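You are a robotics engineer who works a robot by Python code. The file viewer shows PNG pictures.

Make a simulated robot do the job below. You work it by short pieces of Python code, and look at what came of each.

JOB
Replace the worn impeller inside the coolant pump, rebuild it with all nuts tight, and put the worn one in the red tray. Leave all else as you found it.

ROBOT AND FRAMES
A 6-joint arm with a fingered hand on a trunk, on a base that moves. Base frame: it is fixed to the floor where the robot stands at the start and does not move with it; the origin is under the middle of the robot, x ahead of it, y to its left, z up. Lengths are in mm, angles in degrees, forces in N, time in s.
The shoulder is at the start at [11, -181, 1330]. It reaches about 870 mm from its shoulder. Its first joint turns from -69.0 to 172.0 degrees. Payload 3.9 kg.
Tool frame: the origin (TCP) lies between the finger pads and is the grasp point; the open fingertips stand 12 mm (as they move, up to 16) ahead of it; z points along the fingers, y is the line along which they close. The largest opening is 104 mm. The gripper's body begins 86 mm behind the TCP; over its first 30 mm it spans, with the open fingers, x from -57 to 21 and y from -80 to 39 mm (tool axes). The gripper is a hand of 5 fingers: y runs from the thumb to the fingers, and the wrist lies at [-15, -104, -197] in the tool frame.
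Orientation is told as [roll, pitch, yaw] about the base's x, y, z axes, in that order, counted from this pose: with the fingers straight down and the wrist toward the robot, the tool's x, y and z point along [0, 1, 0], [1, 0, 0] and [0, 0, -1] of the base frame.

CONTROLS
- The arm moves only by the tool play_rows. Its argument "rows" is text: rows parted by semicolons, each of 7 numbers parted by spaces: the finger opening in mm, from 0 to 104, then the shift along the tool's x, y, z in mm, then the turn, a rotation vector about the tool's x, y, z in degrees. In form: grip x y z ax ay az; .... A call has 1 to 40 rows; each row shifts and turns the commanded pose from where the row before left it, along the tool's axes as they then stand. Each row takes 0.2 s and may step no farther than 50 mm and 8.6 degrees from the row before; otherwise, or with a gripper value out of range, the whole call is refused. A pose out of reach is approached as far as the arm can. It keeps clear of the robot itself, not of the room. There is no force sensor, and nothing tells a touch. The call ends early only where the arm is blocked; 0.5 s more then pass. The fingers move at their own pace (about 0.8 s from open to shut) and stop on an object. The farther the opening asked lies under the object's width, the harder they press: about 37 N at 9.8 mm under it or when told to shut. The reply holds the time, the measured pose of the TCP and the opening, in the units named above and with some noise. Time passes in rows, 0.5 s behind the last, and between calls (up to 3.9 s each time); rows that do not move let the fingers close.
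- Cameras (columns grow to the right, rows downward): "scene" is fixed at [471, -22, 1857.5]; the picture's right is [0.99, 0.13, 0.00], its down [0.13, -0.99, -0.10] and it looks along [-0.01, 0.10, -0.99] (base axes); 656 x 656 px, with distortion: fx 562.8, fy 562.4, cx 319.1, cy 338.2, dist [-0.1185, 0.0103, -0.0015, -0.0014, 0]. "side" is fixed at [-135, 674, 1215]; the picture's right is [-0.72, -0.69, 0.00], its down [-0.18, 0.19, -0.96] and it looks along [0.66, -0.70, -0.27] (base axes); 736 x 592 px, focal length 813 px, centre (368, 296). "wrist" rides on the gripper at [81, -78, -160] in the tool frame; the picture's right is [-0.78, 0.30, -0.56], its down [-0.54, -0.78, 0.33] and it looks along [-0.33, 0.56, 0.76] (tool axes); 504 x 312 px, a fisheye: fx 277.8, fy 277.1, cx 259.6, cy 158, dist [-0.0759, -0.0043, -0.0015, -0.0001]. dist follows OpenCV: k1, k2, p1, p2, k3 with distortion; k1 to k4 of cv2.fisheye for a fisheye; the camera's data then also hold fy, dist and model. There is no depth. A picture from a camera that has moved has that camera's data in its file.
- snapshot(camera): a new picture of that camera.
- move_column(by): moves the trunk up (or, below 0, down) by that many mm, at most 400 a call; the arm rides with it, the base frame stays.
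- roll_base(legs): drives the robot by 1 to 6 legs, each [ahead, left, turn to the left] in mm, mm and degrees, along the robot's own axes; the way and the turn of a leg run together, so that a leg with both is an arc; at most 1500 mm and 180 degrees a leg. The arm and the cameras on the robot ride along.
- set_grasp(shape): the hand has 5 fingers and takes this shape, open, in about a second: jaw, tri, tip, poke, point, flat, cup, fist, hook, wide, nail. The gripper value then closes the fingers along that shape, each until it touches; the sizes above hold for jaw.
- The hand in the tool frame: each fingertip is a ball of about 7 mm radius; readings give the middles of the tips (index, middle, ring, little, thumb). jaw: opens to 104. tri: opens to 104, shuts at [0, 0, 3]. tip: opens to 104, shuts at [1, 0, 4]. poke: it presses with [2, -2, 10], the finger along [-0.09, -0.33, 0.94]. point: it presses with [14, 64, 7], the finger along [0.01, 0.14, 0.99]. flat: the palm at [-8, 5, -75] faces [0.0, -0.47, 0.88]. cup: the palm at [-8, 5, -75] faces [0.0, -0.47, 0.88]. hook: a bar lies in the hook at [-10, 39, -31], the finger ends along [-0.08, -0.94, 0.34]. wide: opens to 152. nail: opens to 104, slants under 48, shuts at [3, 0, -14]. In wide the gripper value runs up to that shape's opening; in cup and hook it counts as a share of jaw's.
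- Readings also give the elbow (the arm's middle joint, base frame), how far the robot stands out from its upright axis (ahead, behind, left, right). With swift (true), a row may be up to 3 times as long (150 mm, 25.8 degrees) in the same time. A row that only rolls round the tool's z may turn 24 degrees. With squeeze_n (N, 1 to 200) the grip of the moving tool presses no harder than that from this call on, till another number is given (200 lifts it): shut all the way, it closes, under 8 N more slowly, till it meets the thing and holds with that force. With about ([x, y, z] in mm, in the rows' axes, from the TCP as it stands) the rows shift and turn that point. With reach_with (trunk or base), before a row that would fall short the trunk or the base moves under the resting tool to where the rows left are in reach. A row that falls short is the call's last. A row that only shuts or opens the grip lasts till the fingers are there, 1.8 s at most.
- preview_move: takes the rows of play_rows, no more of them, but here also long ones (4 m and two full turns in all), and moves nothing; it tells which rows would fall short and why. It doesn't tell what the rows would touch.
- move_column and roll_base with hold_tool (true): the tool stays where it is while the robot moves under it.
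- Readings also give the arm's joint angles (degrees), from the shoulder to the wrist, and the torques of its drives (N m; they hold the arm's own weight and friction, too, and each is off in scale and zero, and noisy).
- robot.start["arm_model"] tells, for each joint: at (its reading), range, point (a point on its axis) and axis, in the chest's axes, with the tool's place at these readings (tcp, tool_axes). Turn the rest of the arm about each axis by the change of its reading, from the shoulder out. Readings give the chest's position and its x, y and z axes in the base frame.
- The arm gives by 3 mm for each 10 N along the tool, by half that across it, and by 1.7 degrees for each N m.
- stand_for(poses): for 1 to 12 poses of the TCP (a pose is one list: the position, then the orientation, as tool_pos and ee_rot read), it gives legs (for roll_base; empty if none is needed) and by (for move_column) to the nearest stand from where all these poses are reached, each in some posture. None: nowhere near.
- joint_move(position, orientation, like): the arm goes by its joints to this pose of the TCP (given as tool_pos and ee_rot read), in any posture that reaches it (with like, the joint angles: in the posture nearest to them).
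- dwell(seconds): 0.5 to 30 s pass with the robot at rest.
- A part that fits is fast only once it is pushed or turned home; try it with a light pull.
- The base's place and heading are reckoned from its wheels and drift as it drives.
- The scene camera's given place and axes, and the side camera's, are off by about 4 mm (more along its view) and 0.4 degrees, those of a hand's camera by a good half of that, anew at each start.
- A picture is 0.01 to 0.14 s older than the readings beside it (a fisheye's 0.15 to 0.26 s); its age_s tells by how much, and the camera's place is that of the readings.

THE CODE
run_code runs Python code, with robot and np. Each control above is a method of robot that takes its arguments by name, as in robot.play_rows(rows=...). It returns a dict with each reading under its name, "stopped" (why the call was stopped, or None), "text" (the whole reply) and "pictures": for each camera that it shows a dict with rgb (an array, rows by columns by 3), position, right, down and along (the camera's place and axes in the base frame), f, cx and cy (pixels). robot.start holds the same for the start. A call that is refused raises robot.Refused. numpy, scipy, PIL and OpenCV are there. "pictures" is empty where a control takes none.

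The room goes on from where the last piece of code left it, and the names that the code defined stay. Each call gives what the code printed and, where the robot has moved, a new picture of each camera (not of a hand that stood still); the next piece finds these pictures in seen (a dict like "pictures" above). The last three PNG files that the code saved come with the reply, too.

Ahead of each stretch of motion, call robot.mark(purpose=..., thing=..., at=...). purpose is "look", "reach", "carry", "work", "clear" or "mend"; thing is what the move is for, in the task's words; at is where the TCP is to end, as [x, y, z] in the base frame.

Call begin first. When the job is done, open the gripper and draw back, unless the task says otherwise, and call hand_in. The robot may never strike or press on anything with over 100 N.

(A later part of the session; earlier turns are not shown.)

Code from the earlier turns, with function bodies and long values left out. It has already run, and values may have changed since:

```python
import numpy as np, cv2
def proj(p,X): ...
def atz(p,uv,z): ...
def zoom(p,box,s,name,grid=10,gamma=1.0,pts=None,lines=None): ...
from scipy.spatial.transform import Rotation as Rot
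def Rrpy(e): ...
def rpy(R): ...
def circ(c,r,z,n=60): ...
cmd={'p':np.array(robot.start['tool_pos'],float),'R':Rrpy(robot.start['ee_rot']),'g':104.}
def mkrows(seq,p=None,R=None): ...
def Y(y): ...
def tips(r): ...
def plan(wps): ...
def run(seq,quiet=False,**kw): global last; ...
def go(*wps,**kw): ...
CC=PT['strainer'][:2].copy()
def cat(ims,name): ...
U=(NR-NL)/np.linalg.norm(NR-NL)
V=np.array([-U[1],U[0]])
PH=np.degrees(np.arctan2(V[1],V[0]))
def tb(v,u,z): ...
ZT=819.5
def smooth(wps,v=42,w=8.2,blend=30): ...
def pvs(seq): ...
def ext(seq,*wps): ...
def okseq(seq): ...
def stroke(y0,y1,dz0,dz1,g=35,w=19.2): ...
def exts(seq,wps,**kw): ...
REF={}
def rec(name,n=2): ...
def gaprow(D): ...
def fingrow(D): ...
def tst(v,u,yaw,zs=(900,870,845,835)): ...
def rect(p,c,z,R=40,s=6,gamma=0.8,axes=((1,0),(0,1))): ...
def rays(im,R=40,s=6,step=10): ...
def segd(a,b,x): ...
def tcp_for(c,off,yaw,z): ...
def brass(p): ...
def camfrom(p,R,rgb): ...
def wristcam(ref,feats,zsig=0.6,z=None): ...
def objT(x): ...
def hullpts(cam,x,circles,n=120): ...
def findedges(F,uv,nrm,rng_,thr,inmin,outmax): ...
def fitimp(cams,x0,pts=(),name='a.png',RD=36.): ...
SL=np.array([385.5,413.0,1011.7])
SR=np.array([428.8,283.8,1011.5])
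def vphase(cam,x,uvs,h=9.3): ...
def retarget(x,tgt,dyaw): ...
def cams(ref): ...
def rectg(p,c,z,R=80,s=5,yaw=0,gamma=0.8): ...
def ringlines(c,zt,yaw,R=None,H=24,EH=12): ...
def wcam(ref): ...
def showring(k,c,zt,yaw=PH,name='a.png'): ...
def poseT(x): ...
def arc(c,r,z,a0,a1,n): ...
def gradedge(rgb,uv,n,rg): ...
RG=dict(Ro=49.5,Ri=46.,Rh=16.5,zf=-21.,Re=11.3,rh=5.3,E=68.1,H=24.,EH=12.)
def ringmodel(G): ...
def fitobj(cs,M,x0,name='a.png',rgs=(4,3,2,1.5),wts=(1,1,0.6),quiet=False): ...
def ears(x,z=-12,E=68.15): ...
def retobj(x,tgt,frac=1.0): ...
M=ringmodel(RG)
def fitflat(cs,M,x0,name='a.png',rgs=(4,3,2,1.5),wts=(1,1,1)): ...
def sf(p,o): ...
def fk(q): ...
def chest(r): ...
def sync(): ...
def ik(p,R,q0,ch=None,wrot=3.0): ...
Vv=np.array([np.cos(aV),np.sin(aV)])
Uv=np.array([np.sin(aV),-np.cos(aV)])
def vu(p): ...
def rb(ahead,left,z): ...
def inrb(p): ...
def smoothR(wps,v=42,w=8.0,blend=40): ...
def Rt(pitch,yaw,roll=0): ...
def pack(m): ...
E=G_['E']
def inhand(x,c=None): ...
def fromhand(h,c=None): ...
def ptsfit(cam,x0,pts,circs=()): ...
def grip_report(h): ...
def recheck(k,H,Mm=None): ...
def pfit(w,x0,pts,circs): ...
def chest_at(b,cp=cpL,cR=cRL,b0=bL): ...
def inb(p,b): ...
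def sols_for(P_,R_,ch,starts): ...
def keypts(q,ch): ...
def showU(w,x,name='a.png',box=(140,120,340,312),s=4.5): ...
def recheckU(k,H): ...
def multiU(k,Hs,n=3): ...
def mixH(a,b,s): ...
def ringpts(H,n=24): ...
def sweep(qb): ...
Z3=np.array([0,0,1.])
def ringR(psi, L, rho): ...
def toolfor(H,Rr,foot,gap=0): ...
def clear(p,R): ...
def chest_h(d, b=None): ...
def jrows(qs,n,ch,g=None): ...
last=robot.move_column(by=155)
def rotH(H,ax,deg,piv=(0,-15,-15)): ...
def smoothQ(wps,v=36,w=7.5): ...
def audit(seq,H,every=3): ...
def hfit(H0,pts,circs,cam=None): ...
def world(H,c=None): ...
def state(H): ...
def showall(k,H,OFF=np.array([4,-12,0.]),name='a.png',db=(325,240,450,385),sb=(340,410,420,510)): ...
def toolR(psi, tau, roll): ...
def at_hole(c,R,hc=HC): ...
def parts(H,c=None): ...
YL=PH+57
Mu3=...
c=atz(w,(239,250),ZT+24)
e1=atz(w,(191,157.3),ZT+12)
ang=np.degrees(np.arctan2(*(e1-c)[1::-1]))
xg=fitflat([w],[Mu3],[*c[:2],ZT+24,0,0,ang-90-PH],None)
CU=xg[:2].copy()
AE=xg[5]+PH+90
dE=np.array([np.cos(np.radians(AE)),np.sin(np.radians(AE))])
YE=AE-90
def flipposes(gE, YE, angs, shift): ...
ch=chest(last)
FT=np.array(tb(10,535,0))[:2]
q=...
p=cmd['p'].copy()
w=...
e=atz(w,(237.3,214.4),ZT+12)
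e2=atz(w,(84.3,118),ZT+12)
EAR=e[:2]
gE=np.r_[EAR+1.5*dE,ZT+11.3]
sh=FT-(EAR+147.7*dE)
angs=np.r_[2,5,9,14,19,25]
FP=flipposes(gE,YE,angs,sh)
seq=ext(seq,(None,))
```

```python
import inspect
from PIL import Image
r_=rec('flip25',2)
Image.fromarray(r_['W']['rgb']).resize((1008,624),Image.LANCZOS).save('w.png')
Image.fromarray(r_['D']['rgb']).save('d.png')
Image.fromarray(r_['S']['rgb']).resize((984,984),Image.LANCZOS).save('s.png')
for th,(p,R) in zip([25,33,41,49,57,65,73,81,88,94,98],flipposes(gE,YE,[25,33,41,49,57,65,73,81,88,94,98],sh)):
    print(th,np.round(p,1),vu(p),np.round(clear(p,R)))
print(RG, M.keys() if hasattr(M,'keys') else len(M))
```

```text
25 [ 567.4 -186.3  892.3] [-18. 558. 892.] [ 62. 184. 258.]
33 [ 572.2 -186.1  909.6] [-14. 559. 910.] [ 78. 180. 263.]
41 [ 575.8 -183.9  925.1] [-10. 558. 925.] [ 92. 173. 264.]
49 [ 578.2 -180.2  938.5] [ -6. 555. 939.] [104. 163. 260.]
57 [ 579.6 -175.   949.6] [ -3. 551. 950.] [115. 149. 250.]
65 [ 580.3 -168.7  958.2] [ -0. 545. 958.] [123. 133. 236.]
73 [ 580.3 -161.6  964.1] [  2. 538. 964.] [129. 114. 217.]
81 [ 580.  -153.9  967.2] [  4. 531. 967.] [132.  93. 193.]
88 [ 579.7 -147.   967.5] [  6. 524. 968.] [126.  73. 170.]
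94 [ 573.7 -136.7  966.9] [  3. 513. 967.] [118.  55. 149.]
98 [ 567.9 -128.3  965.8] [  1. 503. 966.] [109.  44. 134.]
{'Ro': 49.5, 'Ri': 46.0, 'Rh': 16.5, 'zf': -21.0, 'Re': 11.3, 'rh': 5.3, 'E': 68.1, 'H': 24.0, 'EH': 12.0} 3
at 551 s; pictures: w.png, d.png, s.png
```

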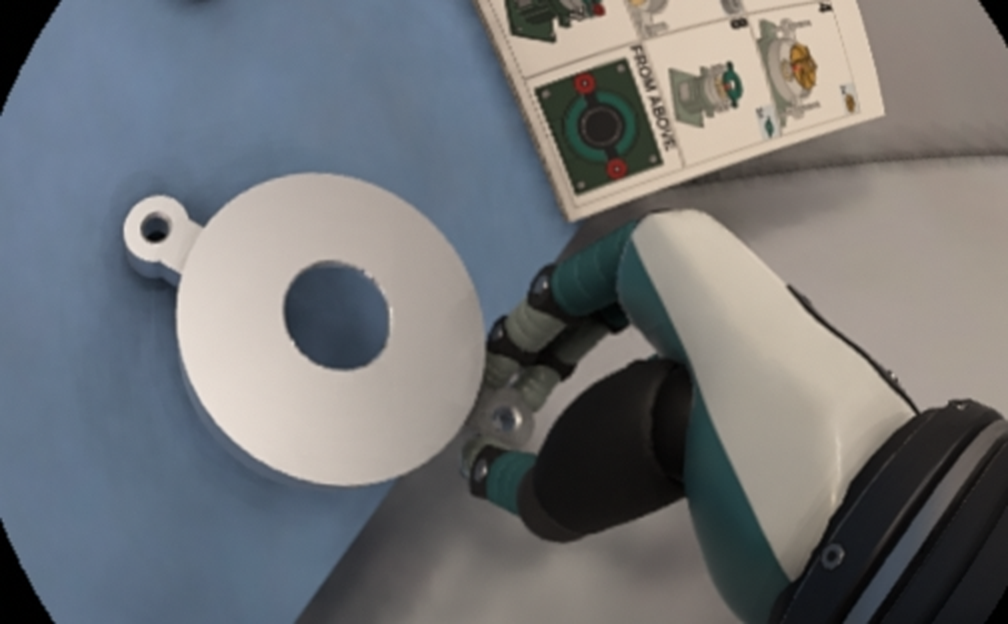

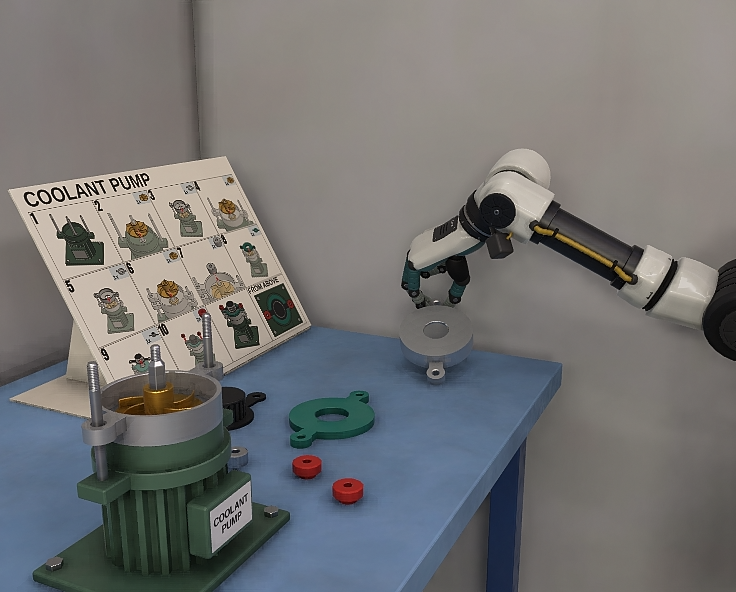

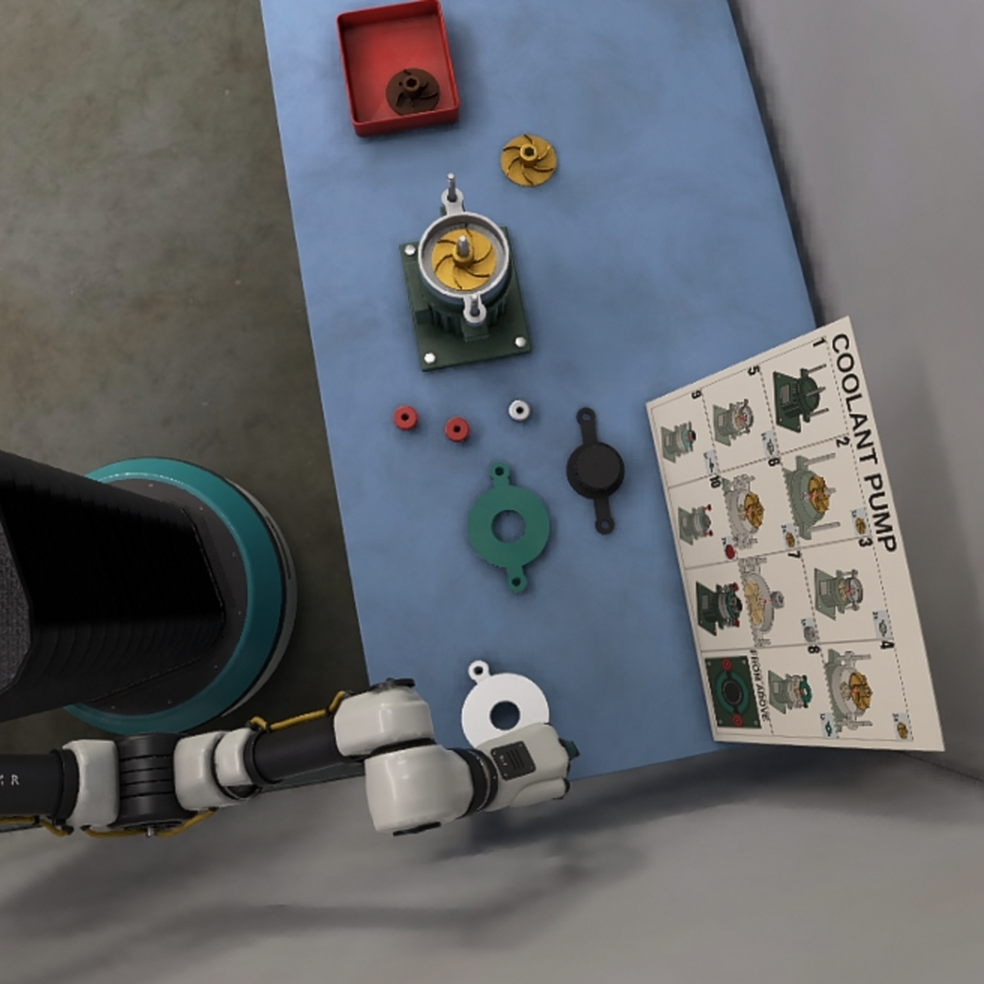

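```python
R0=Y(YE); xh,yh=R0[:,0],R0[:,1]; AXF=np.cross(Z3,xh)
p96,R96=flipposes(gE,YE,[96],sh)[0]
def Rh(th): return Rot.from_rotvec(np.radians(th)*AXF).as_matrix()@R0
def pivot(a,nn=8.0):
    a=np.radians(a); c=[(147.5,nn-12),(117.6,nn-24)]
    h=max(L*np.sin(a)+n*np.cos(a) for L,n in c); L,n=c[0]
    return xh*(-L*np.cos(a)+n*np.sin(a))+Z3*h
piv96=p96+R96@[0,0,3.3]; FOOT=piv96-pivot(96); print('foot',FOOT,vu(FOOT))
def lean(a,th,dz=0,nn=8.0): R=Rh(th); return (FOOT+pivot(a,nn)+Z3*dz-R@[0,0,3.3],R)
up=[(p+Z3*1.0,R,11.) for p,R in flipposes(gE,YE,[29,36,43.5,51,58.5,66,73.5,81,88,93,96],sh)]
dn=[(*lean(a,th),11.) for a,th in [(100,96),(105,95),(111,92.5),(118,89),(125,84),(132,78),(139,71),(146,63),(153,55),(160,47),(167,39),(173,32),(177,27)]]
ch=chest(last); q=np.array(last['joint angles'])
for p,R,g in up+dn:
    q,e,er=ik(p,R,q,ch); k=keypts(q,ch)
    print(vu(p),np.round(q).astype(int).tolist(),round(e,1),{n_:vu(k[n_]).astype(int).tolist() for n_ in('cam','wr','fe','elbow')})
pvs(up+dn)
```

```text
foot [ 516.41 -225.64  819.68] [-79. 579. 820.]
[-28. 567. 902.] [31, 36, 0, 89, 41, -71, -50] 0.0 {'cam': [-192, 534, 1003], 'wr': [-158, 596, 1082], 'fe': [-172, 536, 1087], 'elbow': [-452, 572, 974]}
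[-29. 571. 917.] [27, 37, 0, 94, 37, -67, -49] 0.0 {'cam': [-203, 531, 999], 'wr': [-176, 587, 1085], 'fe': [-191, 527, 1084], 'elbow': [-467, 578, 967]}
[-33. 574. 931.] [23, 37, 0, 99, 31, -63, -49] 0.0 {'cam': [-213, 528, 991], 'wr': [-195, 576, 1084], 'fe': [-210, 517, 1076], 'elbow': [-484, 584, 960]}
[-37. 576. 943.] [19, 37, 0, 103, 25, -58, -48] 0.0 {'cam': [-222, 526, 980], 'wr': [-215, 566, 1078], 'fe': [-228, 508, 1064], 'elbow': [-501, 588, 952]}
[-43. 577. 952.] [15, 37, 0, 106, 17, -52, -47] 0.0 {'cam': [-231, 525, 967], 'wr': [-233, 557, 1068], 'fe': [-245, 500, 1047], 'elbow': [-518, 589, 945]}
[-49. 577. 960.] [11, 36, 0, 107, 9, -46, -46] 0.0 {'cam': [-237, 525, 951], 'wr': [-250, 549, 1054], 'fe': [-260, 495, 1026], 'elbow': [-536, 589, 936]}
[-56. 577. 965.] [7, 34, 0, 108, -1, -39, -44] 0.0 {'cam': [-242, 527, 933], 'wr': [-266, 542, 1036], 'fe': [-273, 492, 1000], 'elbow': [-554, 586, 928]}
[-64. 576. 968.] [4, 33, 0, 106, -13, -30, -38] 0.0 {'cam': [-245, 530, 913], 'wr': [-279, 537, 1014], 'fe': [-283, 494, 969], 'elbow': [-571, 583, 922]}
[-71. 576. 969.] [1, 33, 0, 102, -33, -22, -23] 0.0 {'cam': [-246, 534, 893], 'wr': [-289, 533, 990], 'fe': [-290, 508, 934], 'elbow': [-584, 586, 920]}
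[-79. 571. 968.] [-1, 35, 0, 98, -58, -18, 0] 0.0 {'cam': [-249, 534, 879], 'wr': [-298, 528, 973], 'fe': [-296, 530, 911], 'elbow': [-592, 597, 926]}
[-85. 566. 967.] [-2, 37, 0, 96, -72, -18, 14] 0.0 {'cam': [-251, 532, 870], 'wr': [-304, 523, 962], 'fe': [-300, 542, 903], 'elbow': [-597, 605, 931]}
[-86. 555. 965.] [16, 9, 0, 86, -80, -47, -10] 0.0 {'cam': [-203, 432, 868], 'wr': [-242, 394, 960], 'fe': [-233, 392, 898], 'elbow': [-533, 445, 885]}
[-90. 543. 963.] [15, 7, 0, 87, -81, -48, -11] 0.0 {'cam': [-207, 418, 868], 'wr': [-245, 382, 961], 'fe': [-237, 378, 900], 'elbow': [-536, 433, 883]}
[-94. 528. 959.] [15, 4, 0, 88, -80, -48, -13] 0.0 {'cam': [-212, 400, 871], 'wr': [-249, 368, 965], 'fe': [-240, 359, 904], 'elbow': [-538, 417, 882]}
[-98. 512. 952.] [16, 1, 0, 89, -78, -49, -15] 0.0 {'cam': [-218, 379, 874], 'wr': [-254, 353, 970], 'fe': [-245, 339, 911], 'elbow': [-542, 399, 881]}
[-103.  498.  943.] [16, -2, 0, 91, -75, -51, -17] 0.0 {'cam': [-225, 358, 879], 'wr': [-258, 340, 979], 'fe': [-248, 319, 921], 'elbow': [-544, 381, 882]}
[-107.  484.  933.] [16, -5, 0, 93, -70, -53, -20] 0.0 {'cam': [-230, 339, 887], 'wr': [-260, 331, 988], 'fe': [-251, 303, 934], 'elbow': [-545, 364, 884]}
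[-110.  471.  921.] [17, -7, 0, 94, -64, -56, -22] 0.0 {'cam': [-235, 323, 896], 'wr': [-262, 326, 999], 'fe': [-253, 290, 949], 'elbow': [-544, 351, 886]}
[-114.  461.  907.] [18, -8, 0, 96, -57, -60, -24] 0.0 {'cam': [-239, 310, 907], 'wr': [-261, 328, 1010], 'fe': [-253, 285, 966], 'elbow': [-541, 343, 889]}
[-116.  452.  892.] [19, -8, 0, 98, -50, -64, -24] 0.0 {'cam': [-241, 303, 918], 'wr': [-259, 334, 1017], 'fe': [-252, 285, 980], 'elbow': [-538, 342, 890]}
[-118.  445.  877.] [19, -7, 0, 100, -42, -68, -24] 0.0 {'cam': [-241, 301, 927], 'wr': [-256, 345, 1023], 'fe': [-251, 292, 991], 'elbow': [-533, 347, 891]}
[-120.  440.  864.] [20, -5, 0, 101, -33, -73, -22] 0.0 {'cam': [-240, 304, 938], 'wr': [-251, 361, 1027], 'fe': [-249, 305, 1002], 'elbow': [-527, 359, 890]}
[-121.  437.  853.] [20, -2, 0, 102, -25, -76, -19] 0.0 {'cam': [-238, 311, 946], 'wr': [-246, 378, 1028], 'fe': [-246, 320, 1007], 'elbow': [-522, 375, 890]}
[-121.  436.  845.] [20, 0, 0, 103, -18, -78, -17] 0.0 {'cam': [-236, 319, 951], 'wr': [-242, 392, 1027], 'fe': [-245, 333, 1010], 'elbow': [-519, 389, 890]}
24 every row is in reach
at 551 s; pictures: scene, wrist, side
```

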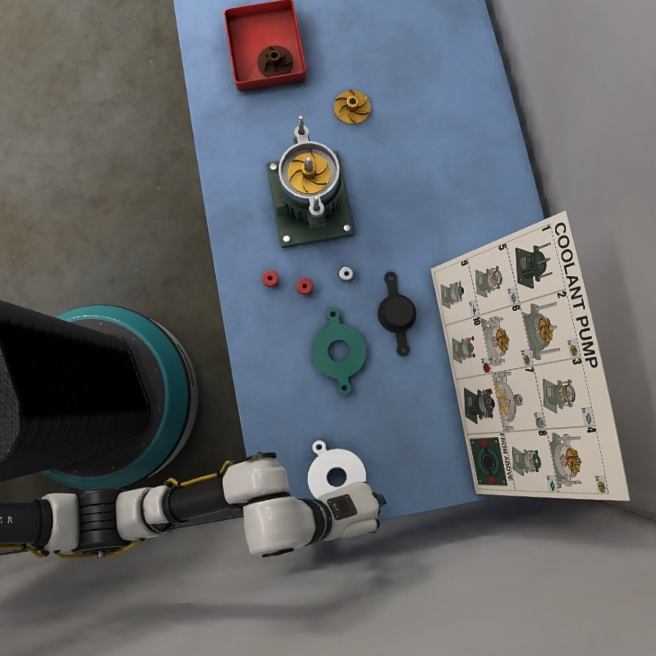

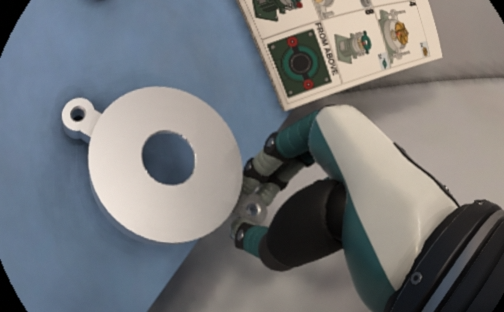

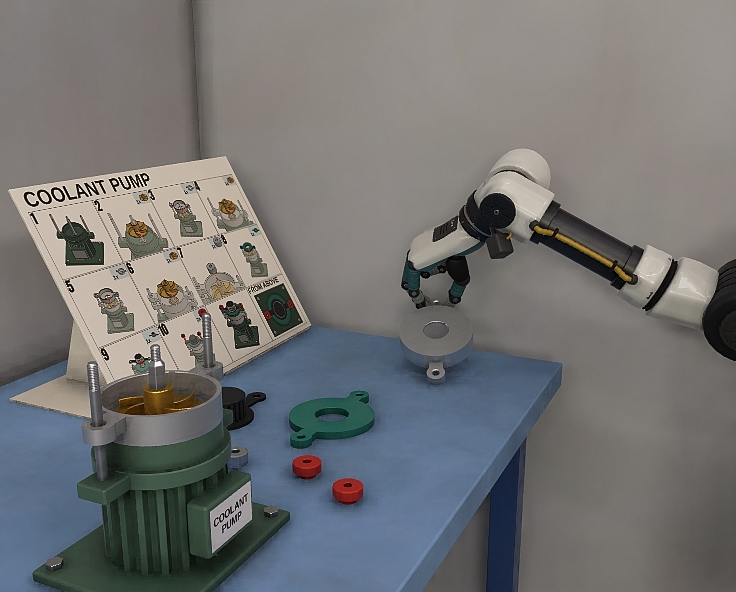

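```python
import types,dis
used={}
def names(co):
    s=set(i.argval for i in dis.get_instructions(co) if i.opname in('LOAD_GLOBAL','LOAD_NAME'))
    for c in co.co_consts:
        if isinstance(c,types.CodeType): s|=names(c)
    return s
for n_,f_ in list(globals().items()):
    if isinstance(f_,types.FunctionType) and f_.__globals__ is globals():
        for g_ in names(f_.__code__):
            if g_ in globals() and not isinstance(globals()[g_],(types.FunctionType,types.ModuleType,type)): used.setdefault(g_,[]).append(n_)
for k_,v_ in sorted(used.items()): print(k_,v_[:8])
```

```text
AM ['fk']
AP ['fk']
AR ['ik']
AT ['fk', 'keypts']
AX ['fk', 'keypts']
AXF ['Rh']
CAL ['fix', 'BA']
CAMP ['campose']
CAMR ['campose']
CC ['tb', 'vu']
DS ['res']
E ['showU', 'ringpts', 'showall', 'parts']
EXTRA ['BA']
FOOT ['lean']
HAND ['clear', 'audit']
IDX ['ik']
LOG ['run']
MU ['recheckU', 'multiU']
Mh2 ['recheck']
OBS ['add', 'BA']
PH ['poseT', 'ears', 'retobj', 'fitflat', 'fromhand']
PT ['BA']
R0 ['Rrpy', 'rpy', 'Rh']
REF ['rec', 'showring', 'recheck', 'recheckU', 'multiU', 'chest_h', 'showall']
RP ['sweep']
S ['res']
SIG ['BA']
SL ['showring', 'ears']
SR ['showring', 'ears']
ST ['okpose', 'okseq']
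TC ['wt', 'camfrom', 'hfit']
U ['tb']
U3 ['ringR', 'state', 'toolR']
Uv ['vu']
V ['tb']
V3 ['ringR', 'state', 'toolR']
Vv ['vu']
W1 ['toolcam']
W2 ['toolcam']
Z3 ['ringR', 'toolR', 'flipposes', 'pivot', 'lean']
ZT ['toolfor', 'clear', 'audit', 'state', 'parts', 'flipposes']
at ['yawrange', 'yr_chest', 'yrange', 'okpose']
b ['sweep']
ch ['sweep']
cmd ['mkrows', 'cyaw', 'plan', 'run', 'sync', 'turn', 'stat', 'back']
last ['ik', 'sync', 'stat', 'okseq', 'rec', 'rb', 'inrb', 'grip_report']
qa ['sweep']
r1 ['toolcam']
r2 ['toolcam']
robot ['snap', 'run', 'pv', 'lim', 'campose', 'pvs', 'tst', 'sf']
w ['res']
xh ['pivot']
at 551 s; pictures: none, as the robot has not moved
```

```python
R0=np.array([[0,1,0],[1,0,0],[0,0,-1.]])
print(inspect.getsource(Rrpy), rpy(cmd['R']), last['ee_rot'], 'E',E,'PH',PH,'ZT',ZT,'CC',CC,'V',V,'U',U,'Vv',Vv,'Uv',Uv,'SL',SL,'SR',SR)
RE=Y(YE); xE=RE[:,0]; AXF=np.cross(Z3,xE)
def Rh(th): return Rot.from_rotvec(np.radians(th)*AXF).as_matrix()@RE
def pivot(a,nn=8.0):
    a=np.radians(a); c=[(147.5,nn-12),(117.6,nn-24)]
    h=max(L*np.sin(a)+n*np.cos(a) for L,n in c); L,n=c[0]
    return xE*(-L*np.cos(a)+n*np.sin(a))+Z3*h
p96,R96=flipposes(gE,YE,[96],sh)[0]
piv96=p96+R96@[0,0,3.3]; FOOT=piv96-pivot(96); print('foot',FOOT,vu(FOOT))
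def lean(a,th,dz=0,nn=8.0): R=Rh(th); return (FOOT+pivot(a,nn)+Z3*dz-R@[0,0,3.3],R)
sUp=[(p+Z3*1.0,R,11.) for p,R in flipposes(gE,YE,[29,36,43.5,51,58.5,66,73.5,81,88,93,96],sh)]
sDn=[(*lean(a,th),11.) for a,th in [(100,96),(105,95),(111,92.5),(118,89),(125,84),(132,78),(139,71),(146,63),(153,55),(160,47),(167,39),(173,32),(177,27)]]
ch_=chest(last); q_=np.array(last['joint angles'])
for p,R,g in sUp+sDn:
    q_,e,er=ik(p,R,q_,ch_); k=keypts(q_,ch_)
    print(vu(p),np.round(q_).astype(int).tolist(),round(e,1),{n_:vu(k[n_]).astype(int).tolist() for n_ in('cam','wr','fe','elbow')})
pvs(sUp+sDn); print(mkrows(sUp)[:3])
```

```text
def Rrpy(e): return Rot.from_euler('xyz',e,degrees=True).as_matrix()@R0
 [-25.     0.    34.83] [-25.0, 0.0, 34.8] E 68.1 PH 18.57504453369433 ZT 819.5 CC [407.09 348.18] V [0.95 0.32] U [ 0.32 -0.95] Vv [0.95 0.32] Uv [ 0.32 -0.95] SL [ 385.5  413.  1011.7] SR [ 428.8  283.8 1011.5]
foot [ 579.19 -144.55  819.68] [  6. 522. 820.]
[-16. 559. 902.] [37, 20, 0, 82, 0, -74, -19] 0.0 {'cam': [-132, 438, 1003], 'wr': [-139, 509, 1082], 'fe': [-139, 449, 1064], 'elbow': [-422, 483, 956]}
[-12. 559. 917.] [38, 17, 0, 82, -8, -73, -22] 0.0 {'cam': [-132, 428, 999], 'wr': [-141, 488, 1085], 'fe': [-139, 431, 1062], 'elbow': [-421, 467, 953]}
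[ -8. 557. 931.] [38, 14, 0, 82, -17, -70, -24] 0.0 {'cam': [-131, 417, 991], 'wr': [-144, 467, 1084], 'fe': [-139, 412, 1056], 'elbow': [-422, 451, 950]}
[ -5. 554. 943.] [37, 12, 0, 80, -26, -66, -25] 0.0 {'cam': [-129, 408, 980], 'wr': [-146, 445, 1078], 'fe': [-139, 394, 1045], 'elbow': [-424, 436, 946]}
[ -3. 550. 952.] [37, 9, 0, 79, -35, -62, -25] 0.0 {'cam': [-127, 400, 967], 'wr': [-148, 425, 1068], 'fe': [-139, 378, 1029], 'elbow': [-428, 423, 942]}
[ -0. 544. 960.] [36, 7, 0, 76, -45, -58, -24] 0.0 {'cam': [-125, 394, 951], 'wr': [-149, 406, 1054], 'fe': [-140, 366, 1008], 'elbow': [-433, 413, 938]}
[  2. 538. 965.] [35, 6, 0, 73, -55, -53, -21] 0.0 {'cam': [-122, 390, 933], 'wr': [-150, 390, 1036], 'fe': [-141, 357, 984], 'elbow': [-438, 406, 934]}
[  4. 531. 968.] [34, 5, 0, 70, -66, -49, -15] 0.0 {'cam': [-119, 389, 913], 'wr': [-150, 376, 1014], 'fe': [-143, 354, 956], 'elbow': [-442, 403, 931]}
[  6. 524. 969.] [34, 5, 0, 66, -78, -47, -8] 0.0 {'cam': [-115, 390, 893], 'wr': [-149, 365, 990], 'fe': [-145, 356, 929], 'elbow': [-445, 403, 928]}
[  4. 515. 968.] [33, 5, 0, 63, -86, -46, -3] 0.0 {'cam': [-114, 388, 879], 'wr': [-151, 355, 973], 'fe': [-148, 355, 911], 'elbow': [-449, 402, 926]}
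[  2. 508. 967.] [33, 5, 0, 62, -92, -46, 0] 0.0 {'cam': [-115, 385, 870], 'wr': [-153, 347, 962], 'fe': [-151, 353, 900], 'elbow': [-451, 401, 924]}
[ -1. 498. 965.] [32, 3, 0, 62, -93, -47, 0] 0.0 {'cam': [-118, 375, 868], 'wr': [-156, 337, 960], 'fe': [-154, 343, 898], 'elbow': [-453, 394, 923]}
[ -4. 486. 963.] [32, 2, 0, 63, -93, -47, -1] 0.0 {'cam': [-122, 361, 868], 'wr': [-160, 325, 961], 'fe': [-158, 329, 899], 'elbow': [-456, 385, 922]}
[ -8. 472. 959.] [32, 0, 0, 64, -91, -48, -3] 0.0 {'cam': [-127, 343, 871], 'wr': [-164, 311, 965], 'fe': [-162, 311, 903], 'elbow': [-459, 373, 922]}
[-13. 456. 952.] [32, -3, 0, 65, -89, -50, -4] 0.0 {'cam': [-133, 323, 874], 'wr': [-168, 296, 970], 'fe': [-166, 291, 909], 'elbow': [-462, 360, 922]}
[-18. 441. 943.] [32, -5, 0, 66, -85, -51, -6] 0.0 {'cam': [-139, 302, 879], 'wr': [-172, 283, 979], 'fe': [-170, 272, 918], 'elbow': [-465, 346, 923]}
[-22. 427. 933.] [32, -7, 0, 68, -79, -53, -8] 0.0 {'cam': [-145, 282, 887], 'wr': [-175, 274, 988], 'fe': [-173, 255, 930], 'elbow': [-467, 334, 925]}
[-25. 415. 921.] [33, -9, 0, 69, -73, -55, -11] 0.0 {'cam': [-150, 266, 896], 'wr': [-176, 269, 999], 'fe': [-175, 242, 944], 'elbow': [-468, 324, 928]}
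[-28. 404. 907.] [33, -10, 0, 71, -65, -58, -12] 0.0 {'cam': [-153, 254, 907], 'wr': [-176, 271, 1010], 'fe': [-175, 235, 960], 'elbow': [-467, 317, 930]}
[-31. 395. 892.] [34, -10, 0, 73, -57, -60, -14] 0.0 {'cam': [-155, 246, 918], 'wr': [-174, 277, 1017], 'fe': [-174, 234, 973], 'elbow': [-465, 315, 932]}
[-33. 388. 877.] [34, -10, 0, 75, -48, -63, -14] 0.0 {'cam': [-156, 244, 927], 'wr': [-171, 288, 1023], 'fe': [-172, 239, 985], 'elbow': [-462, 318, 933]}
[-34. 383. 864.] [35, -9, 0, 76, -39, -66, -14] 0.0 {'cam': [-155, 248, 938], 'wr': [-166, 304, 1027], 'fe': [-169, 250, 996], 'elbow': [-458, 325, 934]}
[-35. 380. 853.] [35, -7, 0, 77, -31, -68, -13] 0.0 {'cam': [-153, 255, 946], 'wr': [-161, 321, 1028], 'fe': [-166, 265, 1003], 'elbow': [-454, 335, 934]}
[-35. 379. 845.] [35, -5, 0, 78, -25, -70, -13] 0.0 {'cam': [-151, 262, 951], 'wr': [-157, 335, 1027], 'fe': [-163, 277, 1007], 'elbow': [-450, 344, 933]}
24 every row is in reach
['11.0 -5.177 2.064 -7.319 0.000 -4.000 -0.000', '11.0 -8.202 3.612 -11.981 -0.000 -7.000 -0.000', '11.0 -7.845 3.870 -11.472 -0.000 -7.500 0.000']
at 551 s; pictures: scene, wrist, side
```

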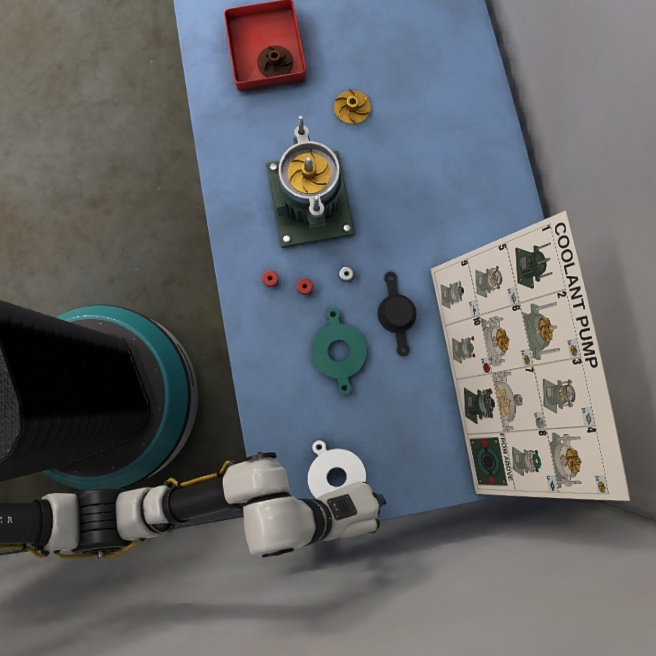

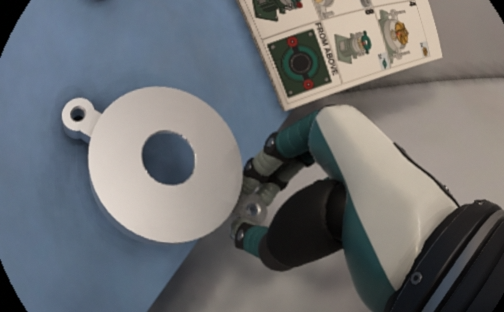

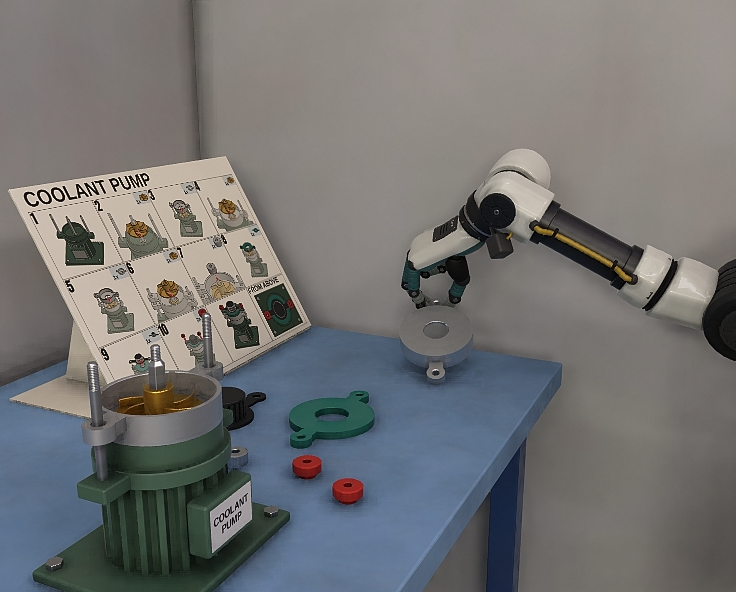

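```python
robot.mark(purpose='mend',thing='ring 2 (turn it right side up)',at=[float(v) for v in sUp[8][0]])
run(sUp[:9]+[sUp[8]],squeeze_n=16)
print(last['fingertips'],last['joint torques'])
r_=rec('flip88',2)
cat([zoom(r_['D'],(330,170,630,420),3,None,grid=0),Image.fromarray(r_['W']['rgb']).resize((1008,624),Image.LANCZOS)],'a.png')
```

```text
t 553.1 pos [ 579.  -146.5  967.9] err [-0.67  0.55 -0.61] rot [-88.0, -0.1, 34.5] rerr [ 0.06 -0.08 -0.33] w 16.1 chestz 1200.9 stop None
[[7.7, 12.8, 4.0], [-9.3, 14.2, 3.5], [-25.6, -5.4, -66.4], [-36.6, -5.1, -71.0], [0.0, -15.6, 1.8]] [16.75, 2.85, 0.41, 8.85, -1.22, 0.32, 0.06]
at 553 s; pictures: scene, wrist, side, a.png
```

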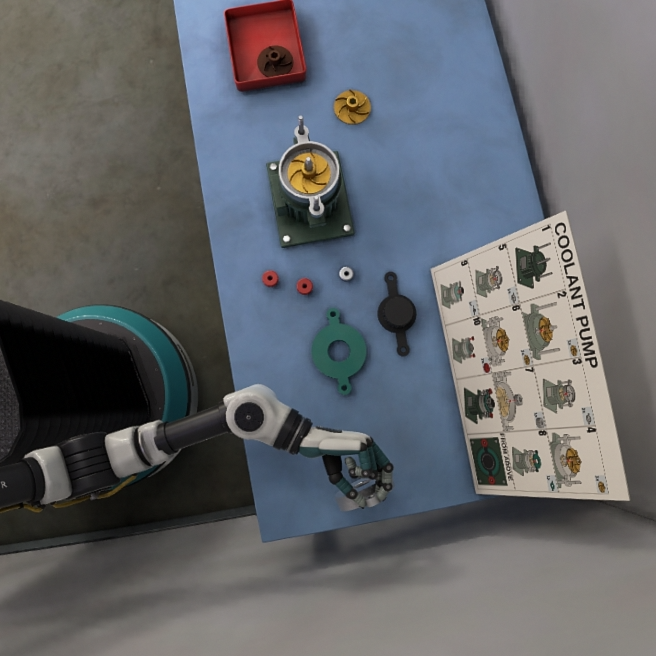

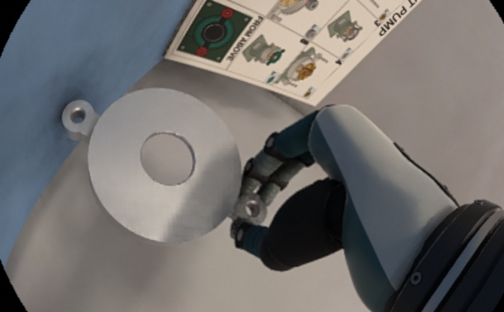

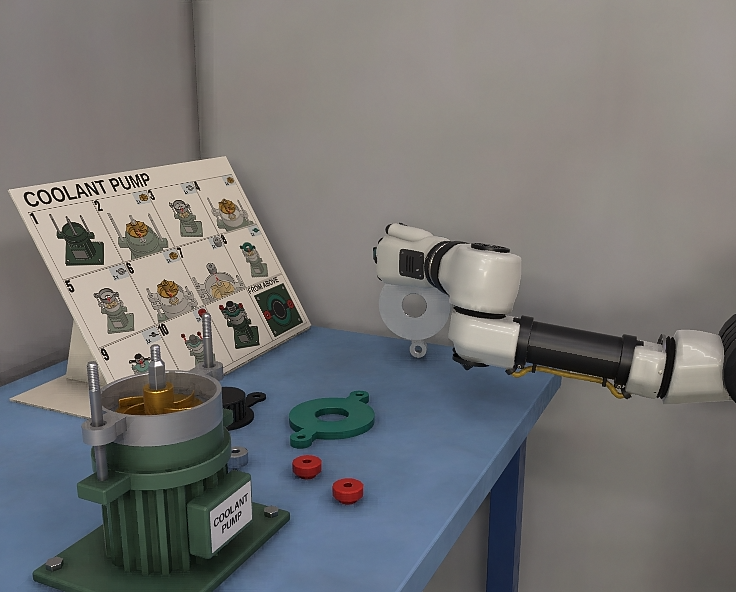

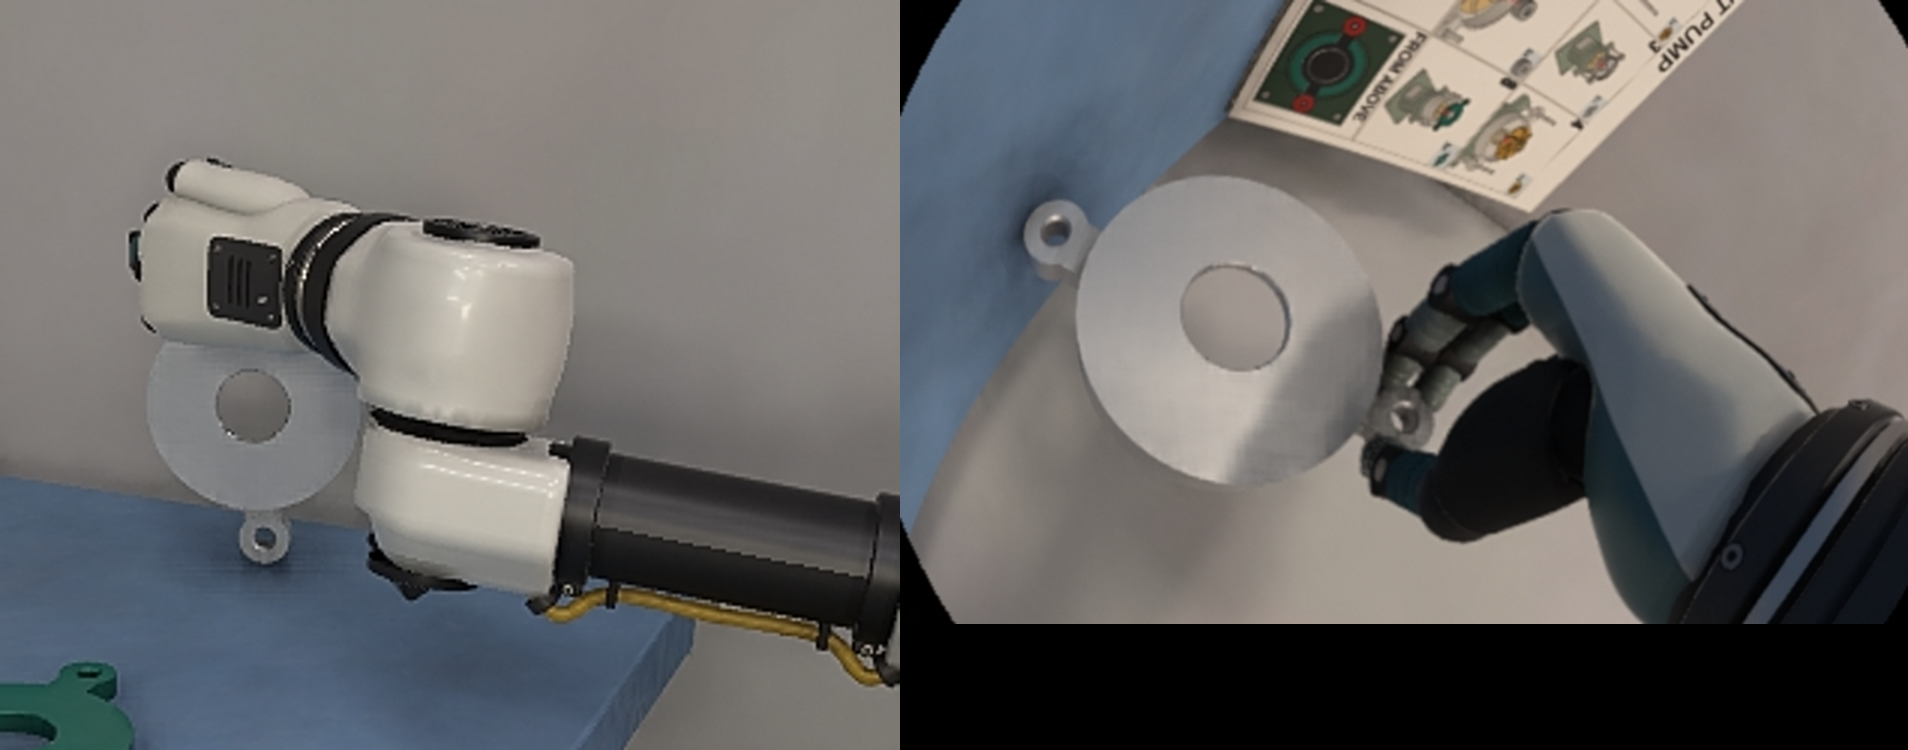

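```python
s_=sUp[9:]+[(*lean(a,th),11.) for a,th in [(100,96),(104,96),(108,95),(113,92.5),(118,90)]]
robot.mark(purpose='mend',thing='ring 2 (turn it right side up)',at=[float(v) for v in s_[-1][0]])
run(s_+[s_[-1]],squeeze_n=12)
print(last['fingertips'],last['joint torques'])
r_=rec('flip118',2)
cat([zoom(r_['S'],(270,380,430,540),5,None,grid=0),Image.fromarray(r_['W']['rgb']).resize((1008,624),Image.LANCZOS)],'a.png')
```

```text
t 555.2 pos [538.9 -86.3 953.2] err [-0.87  1.6   1.41] rot [-90.2, 0.0, 35.0] rerr [-0.16 -0.11  0.17] w 17.1 chestz 1200.1 stop None
[[8.4, 11.5, 2.7], [-7.8, 14.8, 4.2], [-25.6, -5.4, -66.4], [-36.6, -5.1, -71.0], [-0.9, -17.0, 2.5]] [13.99, 0.46, 0.43, 7.02, -0.29, -0.29, 0.16]
at 555 s; pictures: scene, wrist, side, a.png
```

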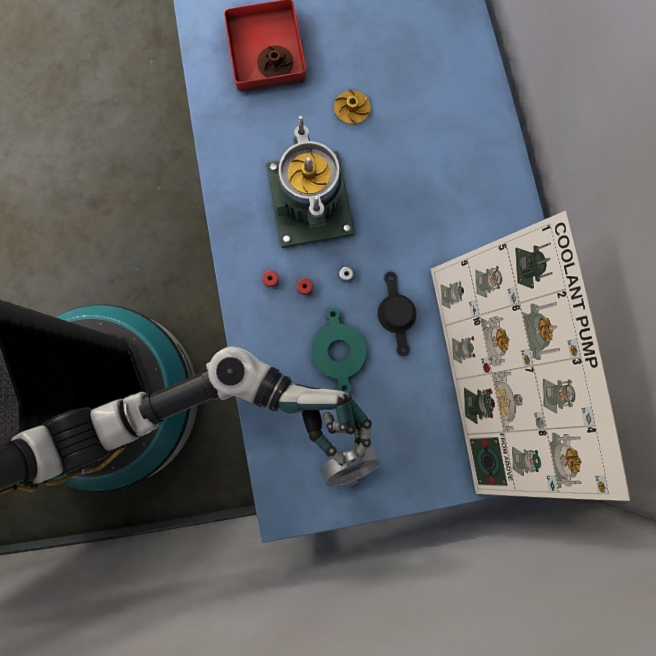

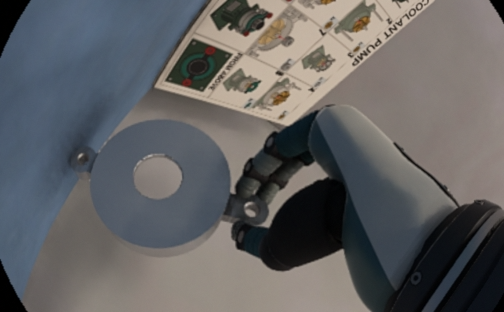

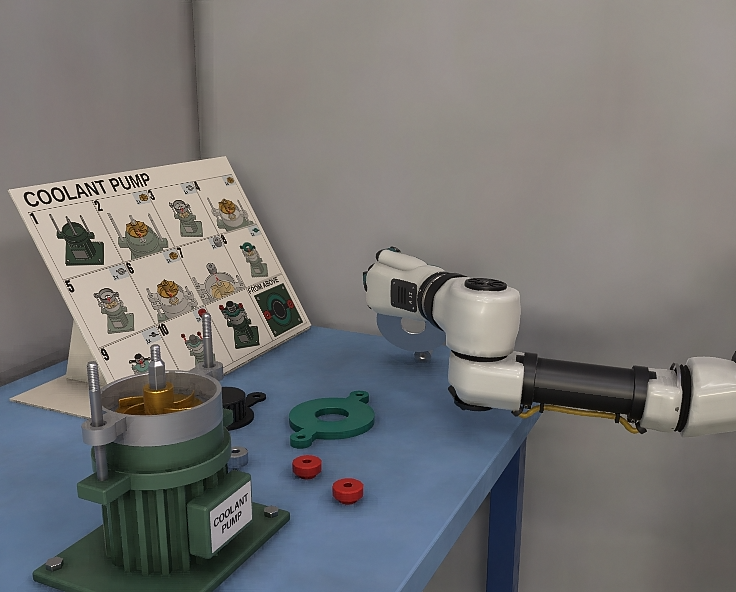

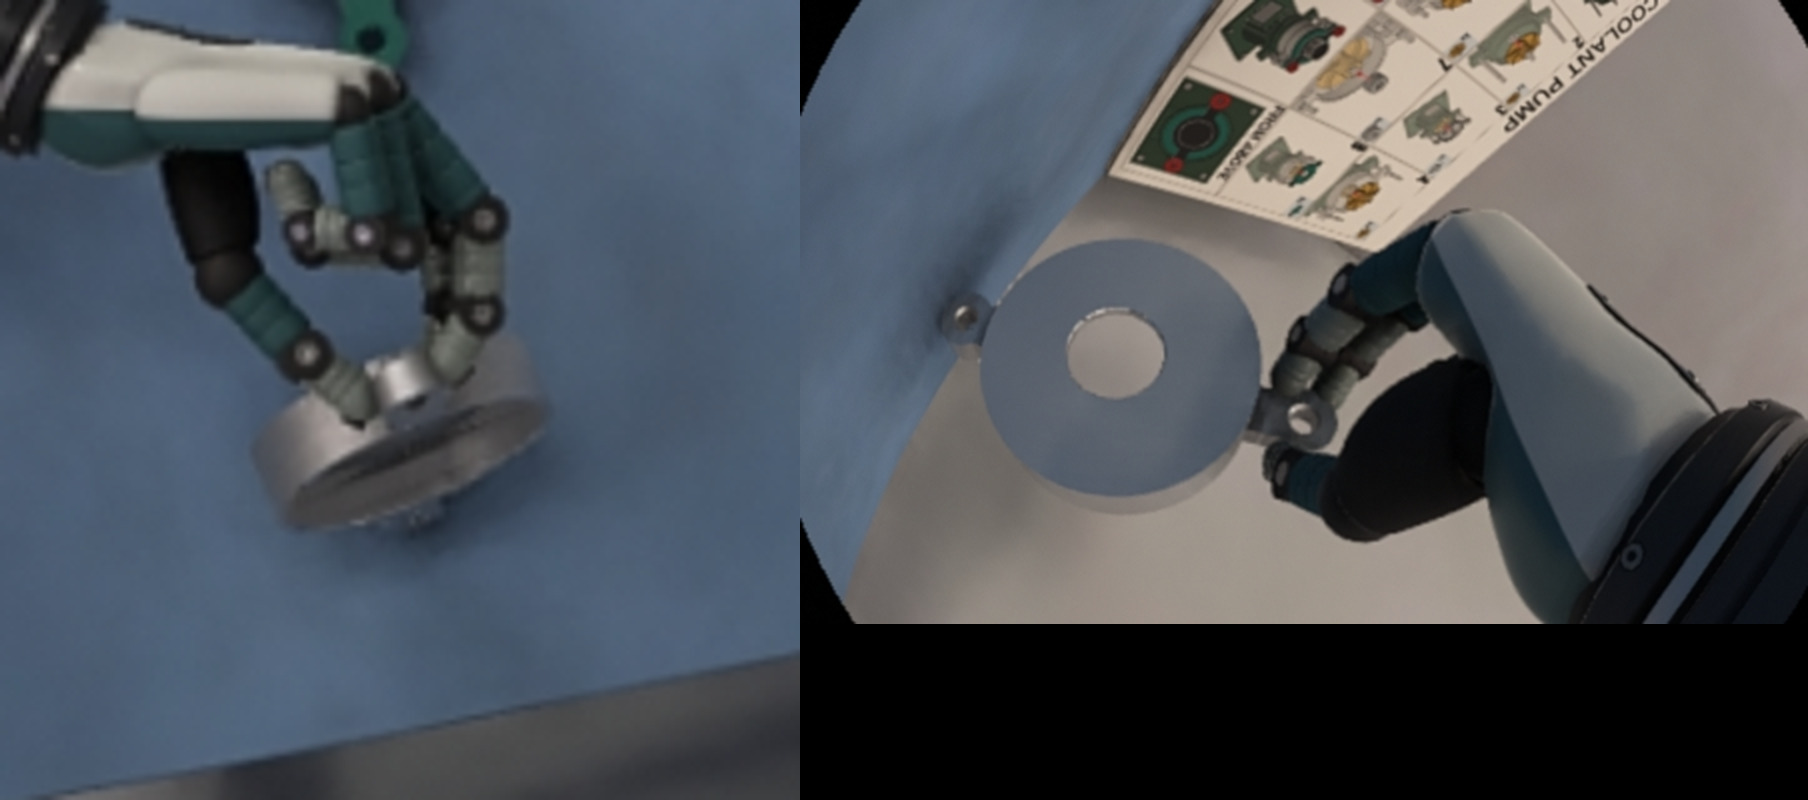

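```python
s_=[(*lean(a,th,0.5,7.0),11.) for a,th in [(122,87),(128,82),(134,76.5),(140,70),(146,63),(152,56),(158,49),(163,44)]]
robot.mark(purpose='mend',thing='ring 2 (lay it on its plate)',at=[float(v) for v in s_[-1][0]])
run(s_+[s_[-1]],squeeze_n=10)
print(last['fingertips'],last['joint torques'])
r_=rec('flip163',2)
cat([zoom(r_['D'],(300,220,560,440),3,None,grid=0),Image.fromarray(r_['W']['rgb']).resize((1008,624),Image.LANCZOS)],'a.png')
```

```text
t 557.3 pos [496.6 -27.6 874. ] err [-1.55  0.49  0.81] rot [-43.8, 0.1, 35.2] rerr [0.11 0.2  0.37] w 16.0 chestz 1200.1 stop None
[[8.1, 8.3, 3.2], [-9.6, 14.9, 3.8], [-25.6, -5.4, -66.4], [-36.6, -5.1, -71.0], [0.9, -16.1, 1.9]] [16.77, -1.25, 0.29, 7.29, -1.21, 0.75, 0.13]
at 557 s; pictures: scene, wrist, side, a.png
```

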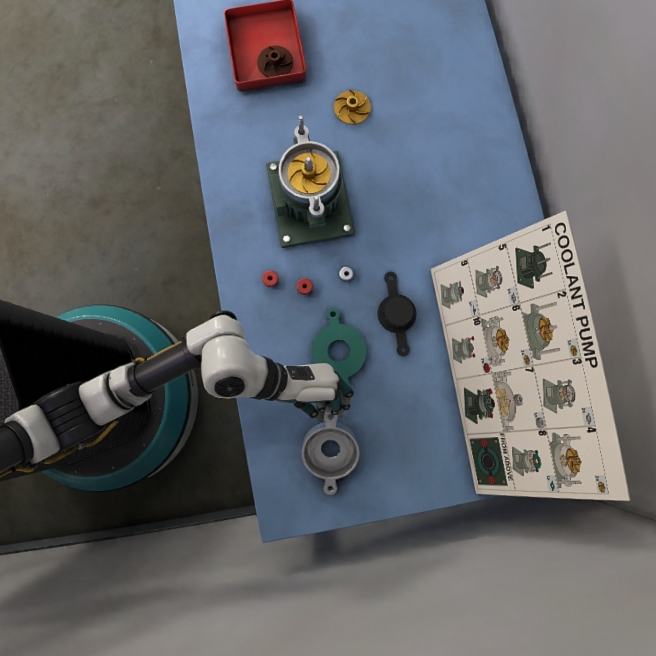

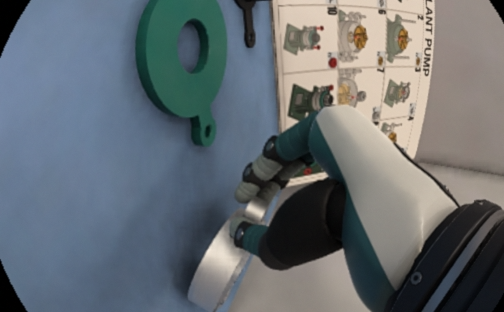

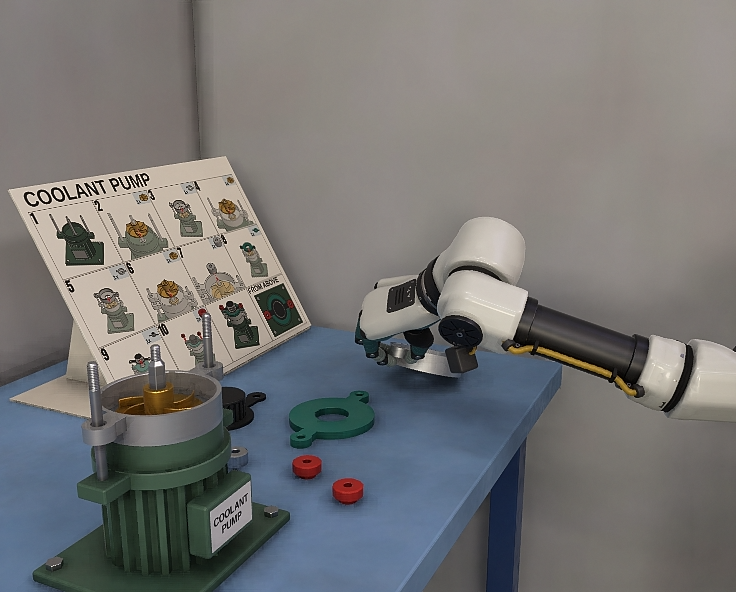

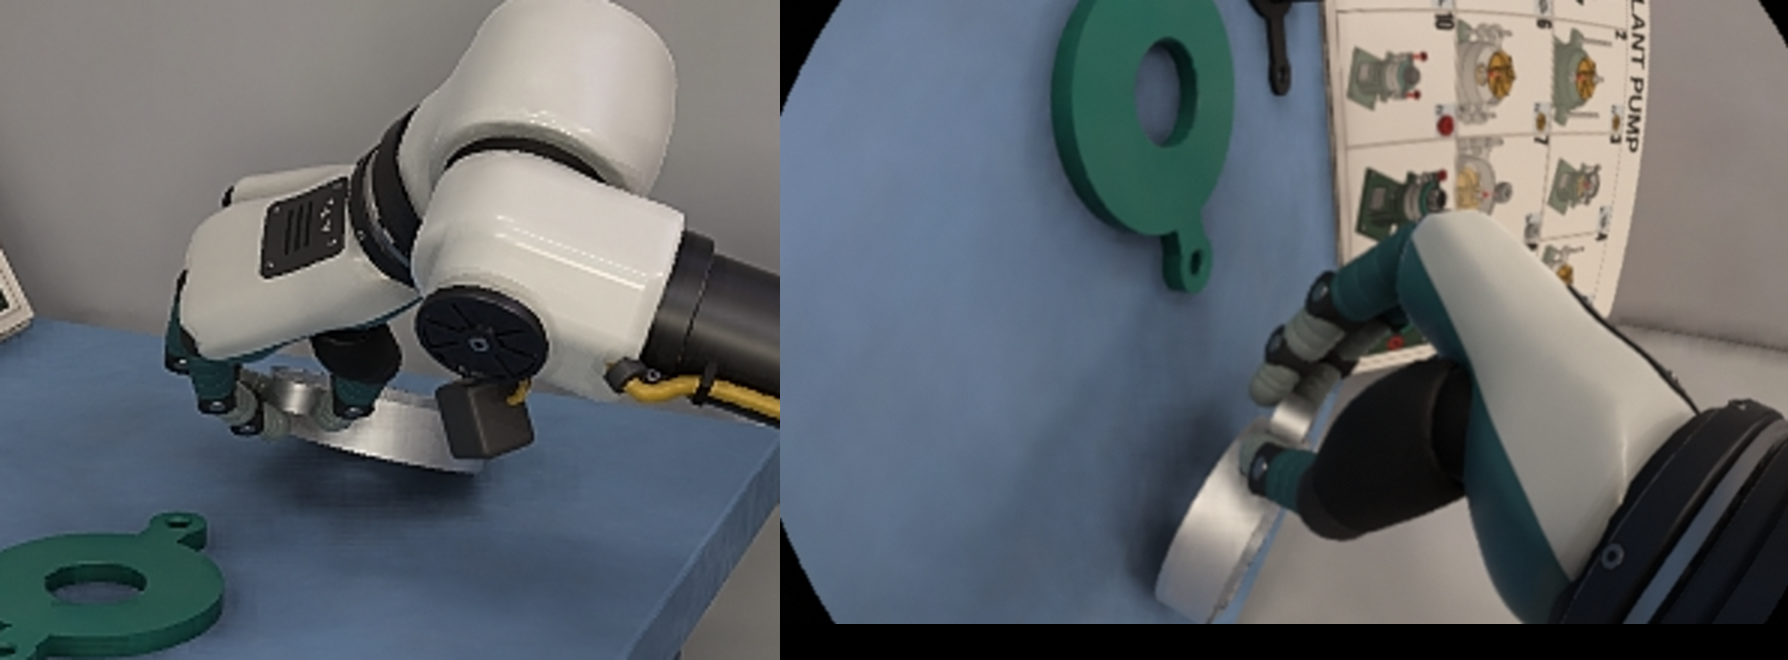

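```python
s_=[(*lean(a,th,0.5,7.0),11.) for a,th in [(167,43),(172,42),(176,41),(179,40)]]
for p,R,g in s_: print(vu(p),np.round(clear(p,R)))
robot.mark(purpose='mend',thing='ring 2 (lay it on its plate)',at=[float(v) for v in s_[-1][0]])
run(s_+[(s_[-1][0],s_[-1][1],50.)],squeeze_n=10)
print(last['fingertips'],last['joint torques'])
r_=rec('flip180',2)
cat([zoom(r_['D'],(300,220,560,440),3,None,grid=0),Image.fromarray(r_['W']['rgb']).resize((1008,624),Image.LANCZOS)],'a.png')
```

```text
[-34. 383. 866.] [ 32. 108. 200.]
[-35. 380. 856.] [ 23. 101. 193.]
[-36. 379. 848.] [ 15.  96. 187.]
[-36. 378. 842.] [  9.  93. 183.]
t 559.6 pos [491.3 -21.1 841.9] err [-2.49  0.73  0.14] rot [-39.8, -0.2, 34.8] rerr [ 0.28 -0.05 -0.03] w 49.6 chestz 1200.1 stop None
[[9.0, 32.4, 3.7], [-8.6, 32.7, 4.1], [-25.0, -6.2, -57.4], [-37.2, -8.8, -63.0], [-0.5, -33.5, 2.9]] [15.76, -2.11, 0.14, 7.51, -1.2, 0.69, 0.1]
at 560 s; pictures: scene, wrist, side, a.png
```

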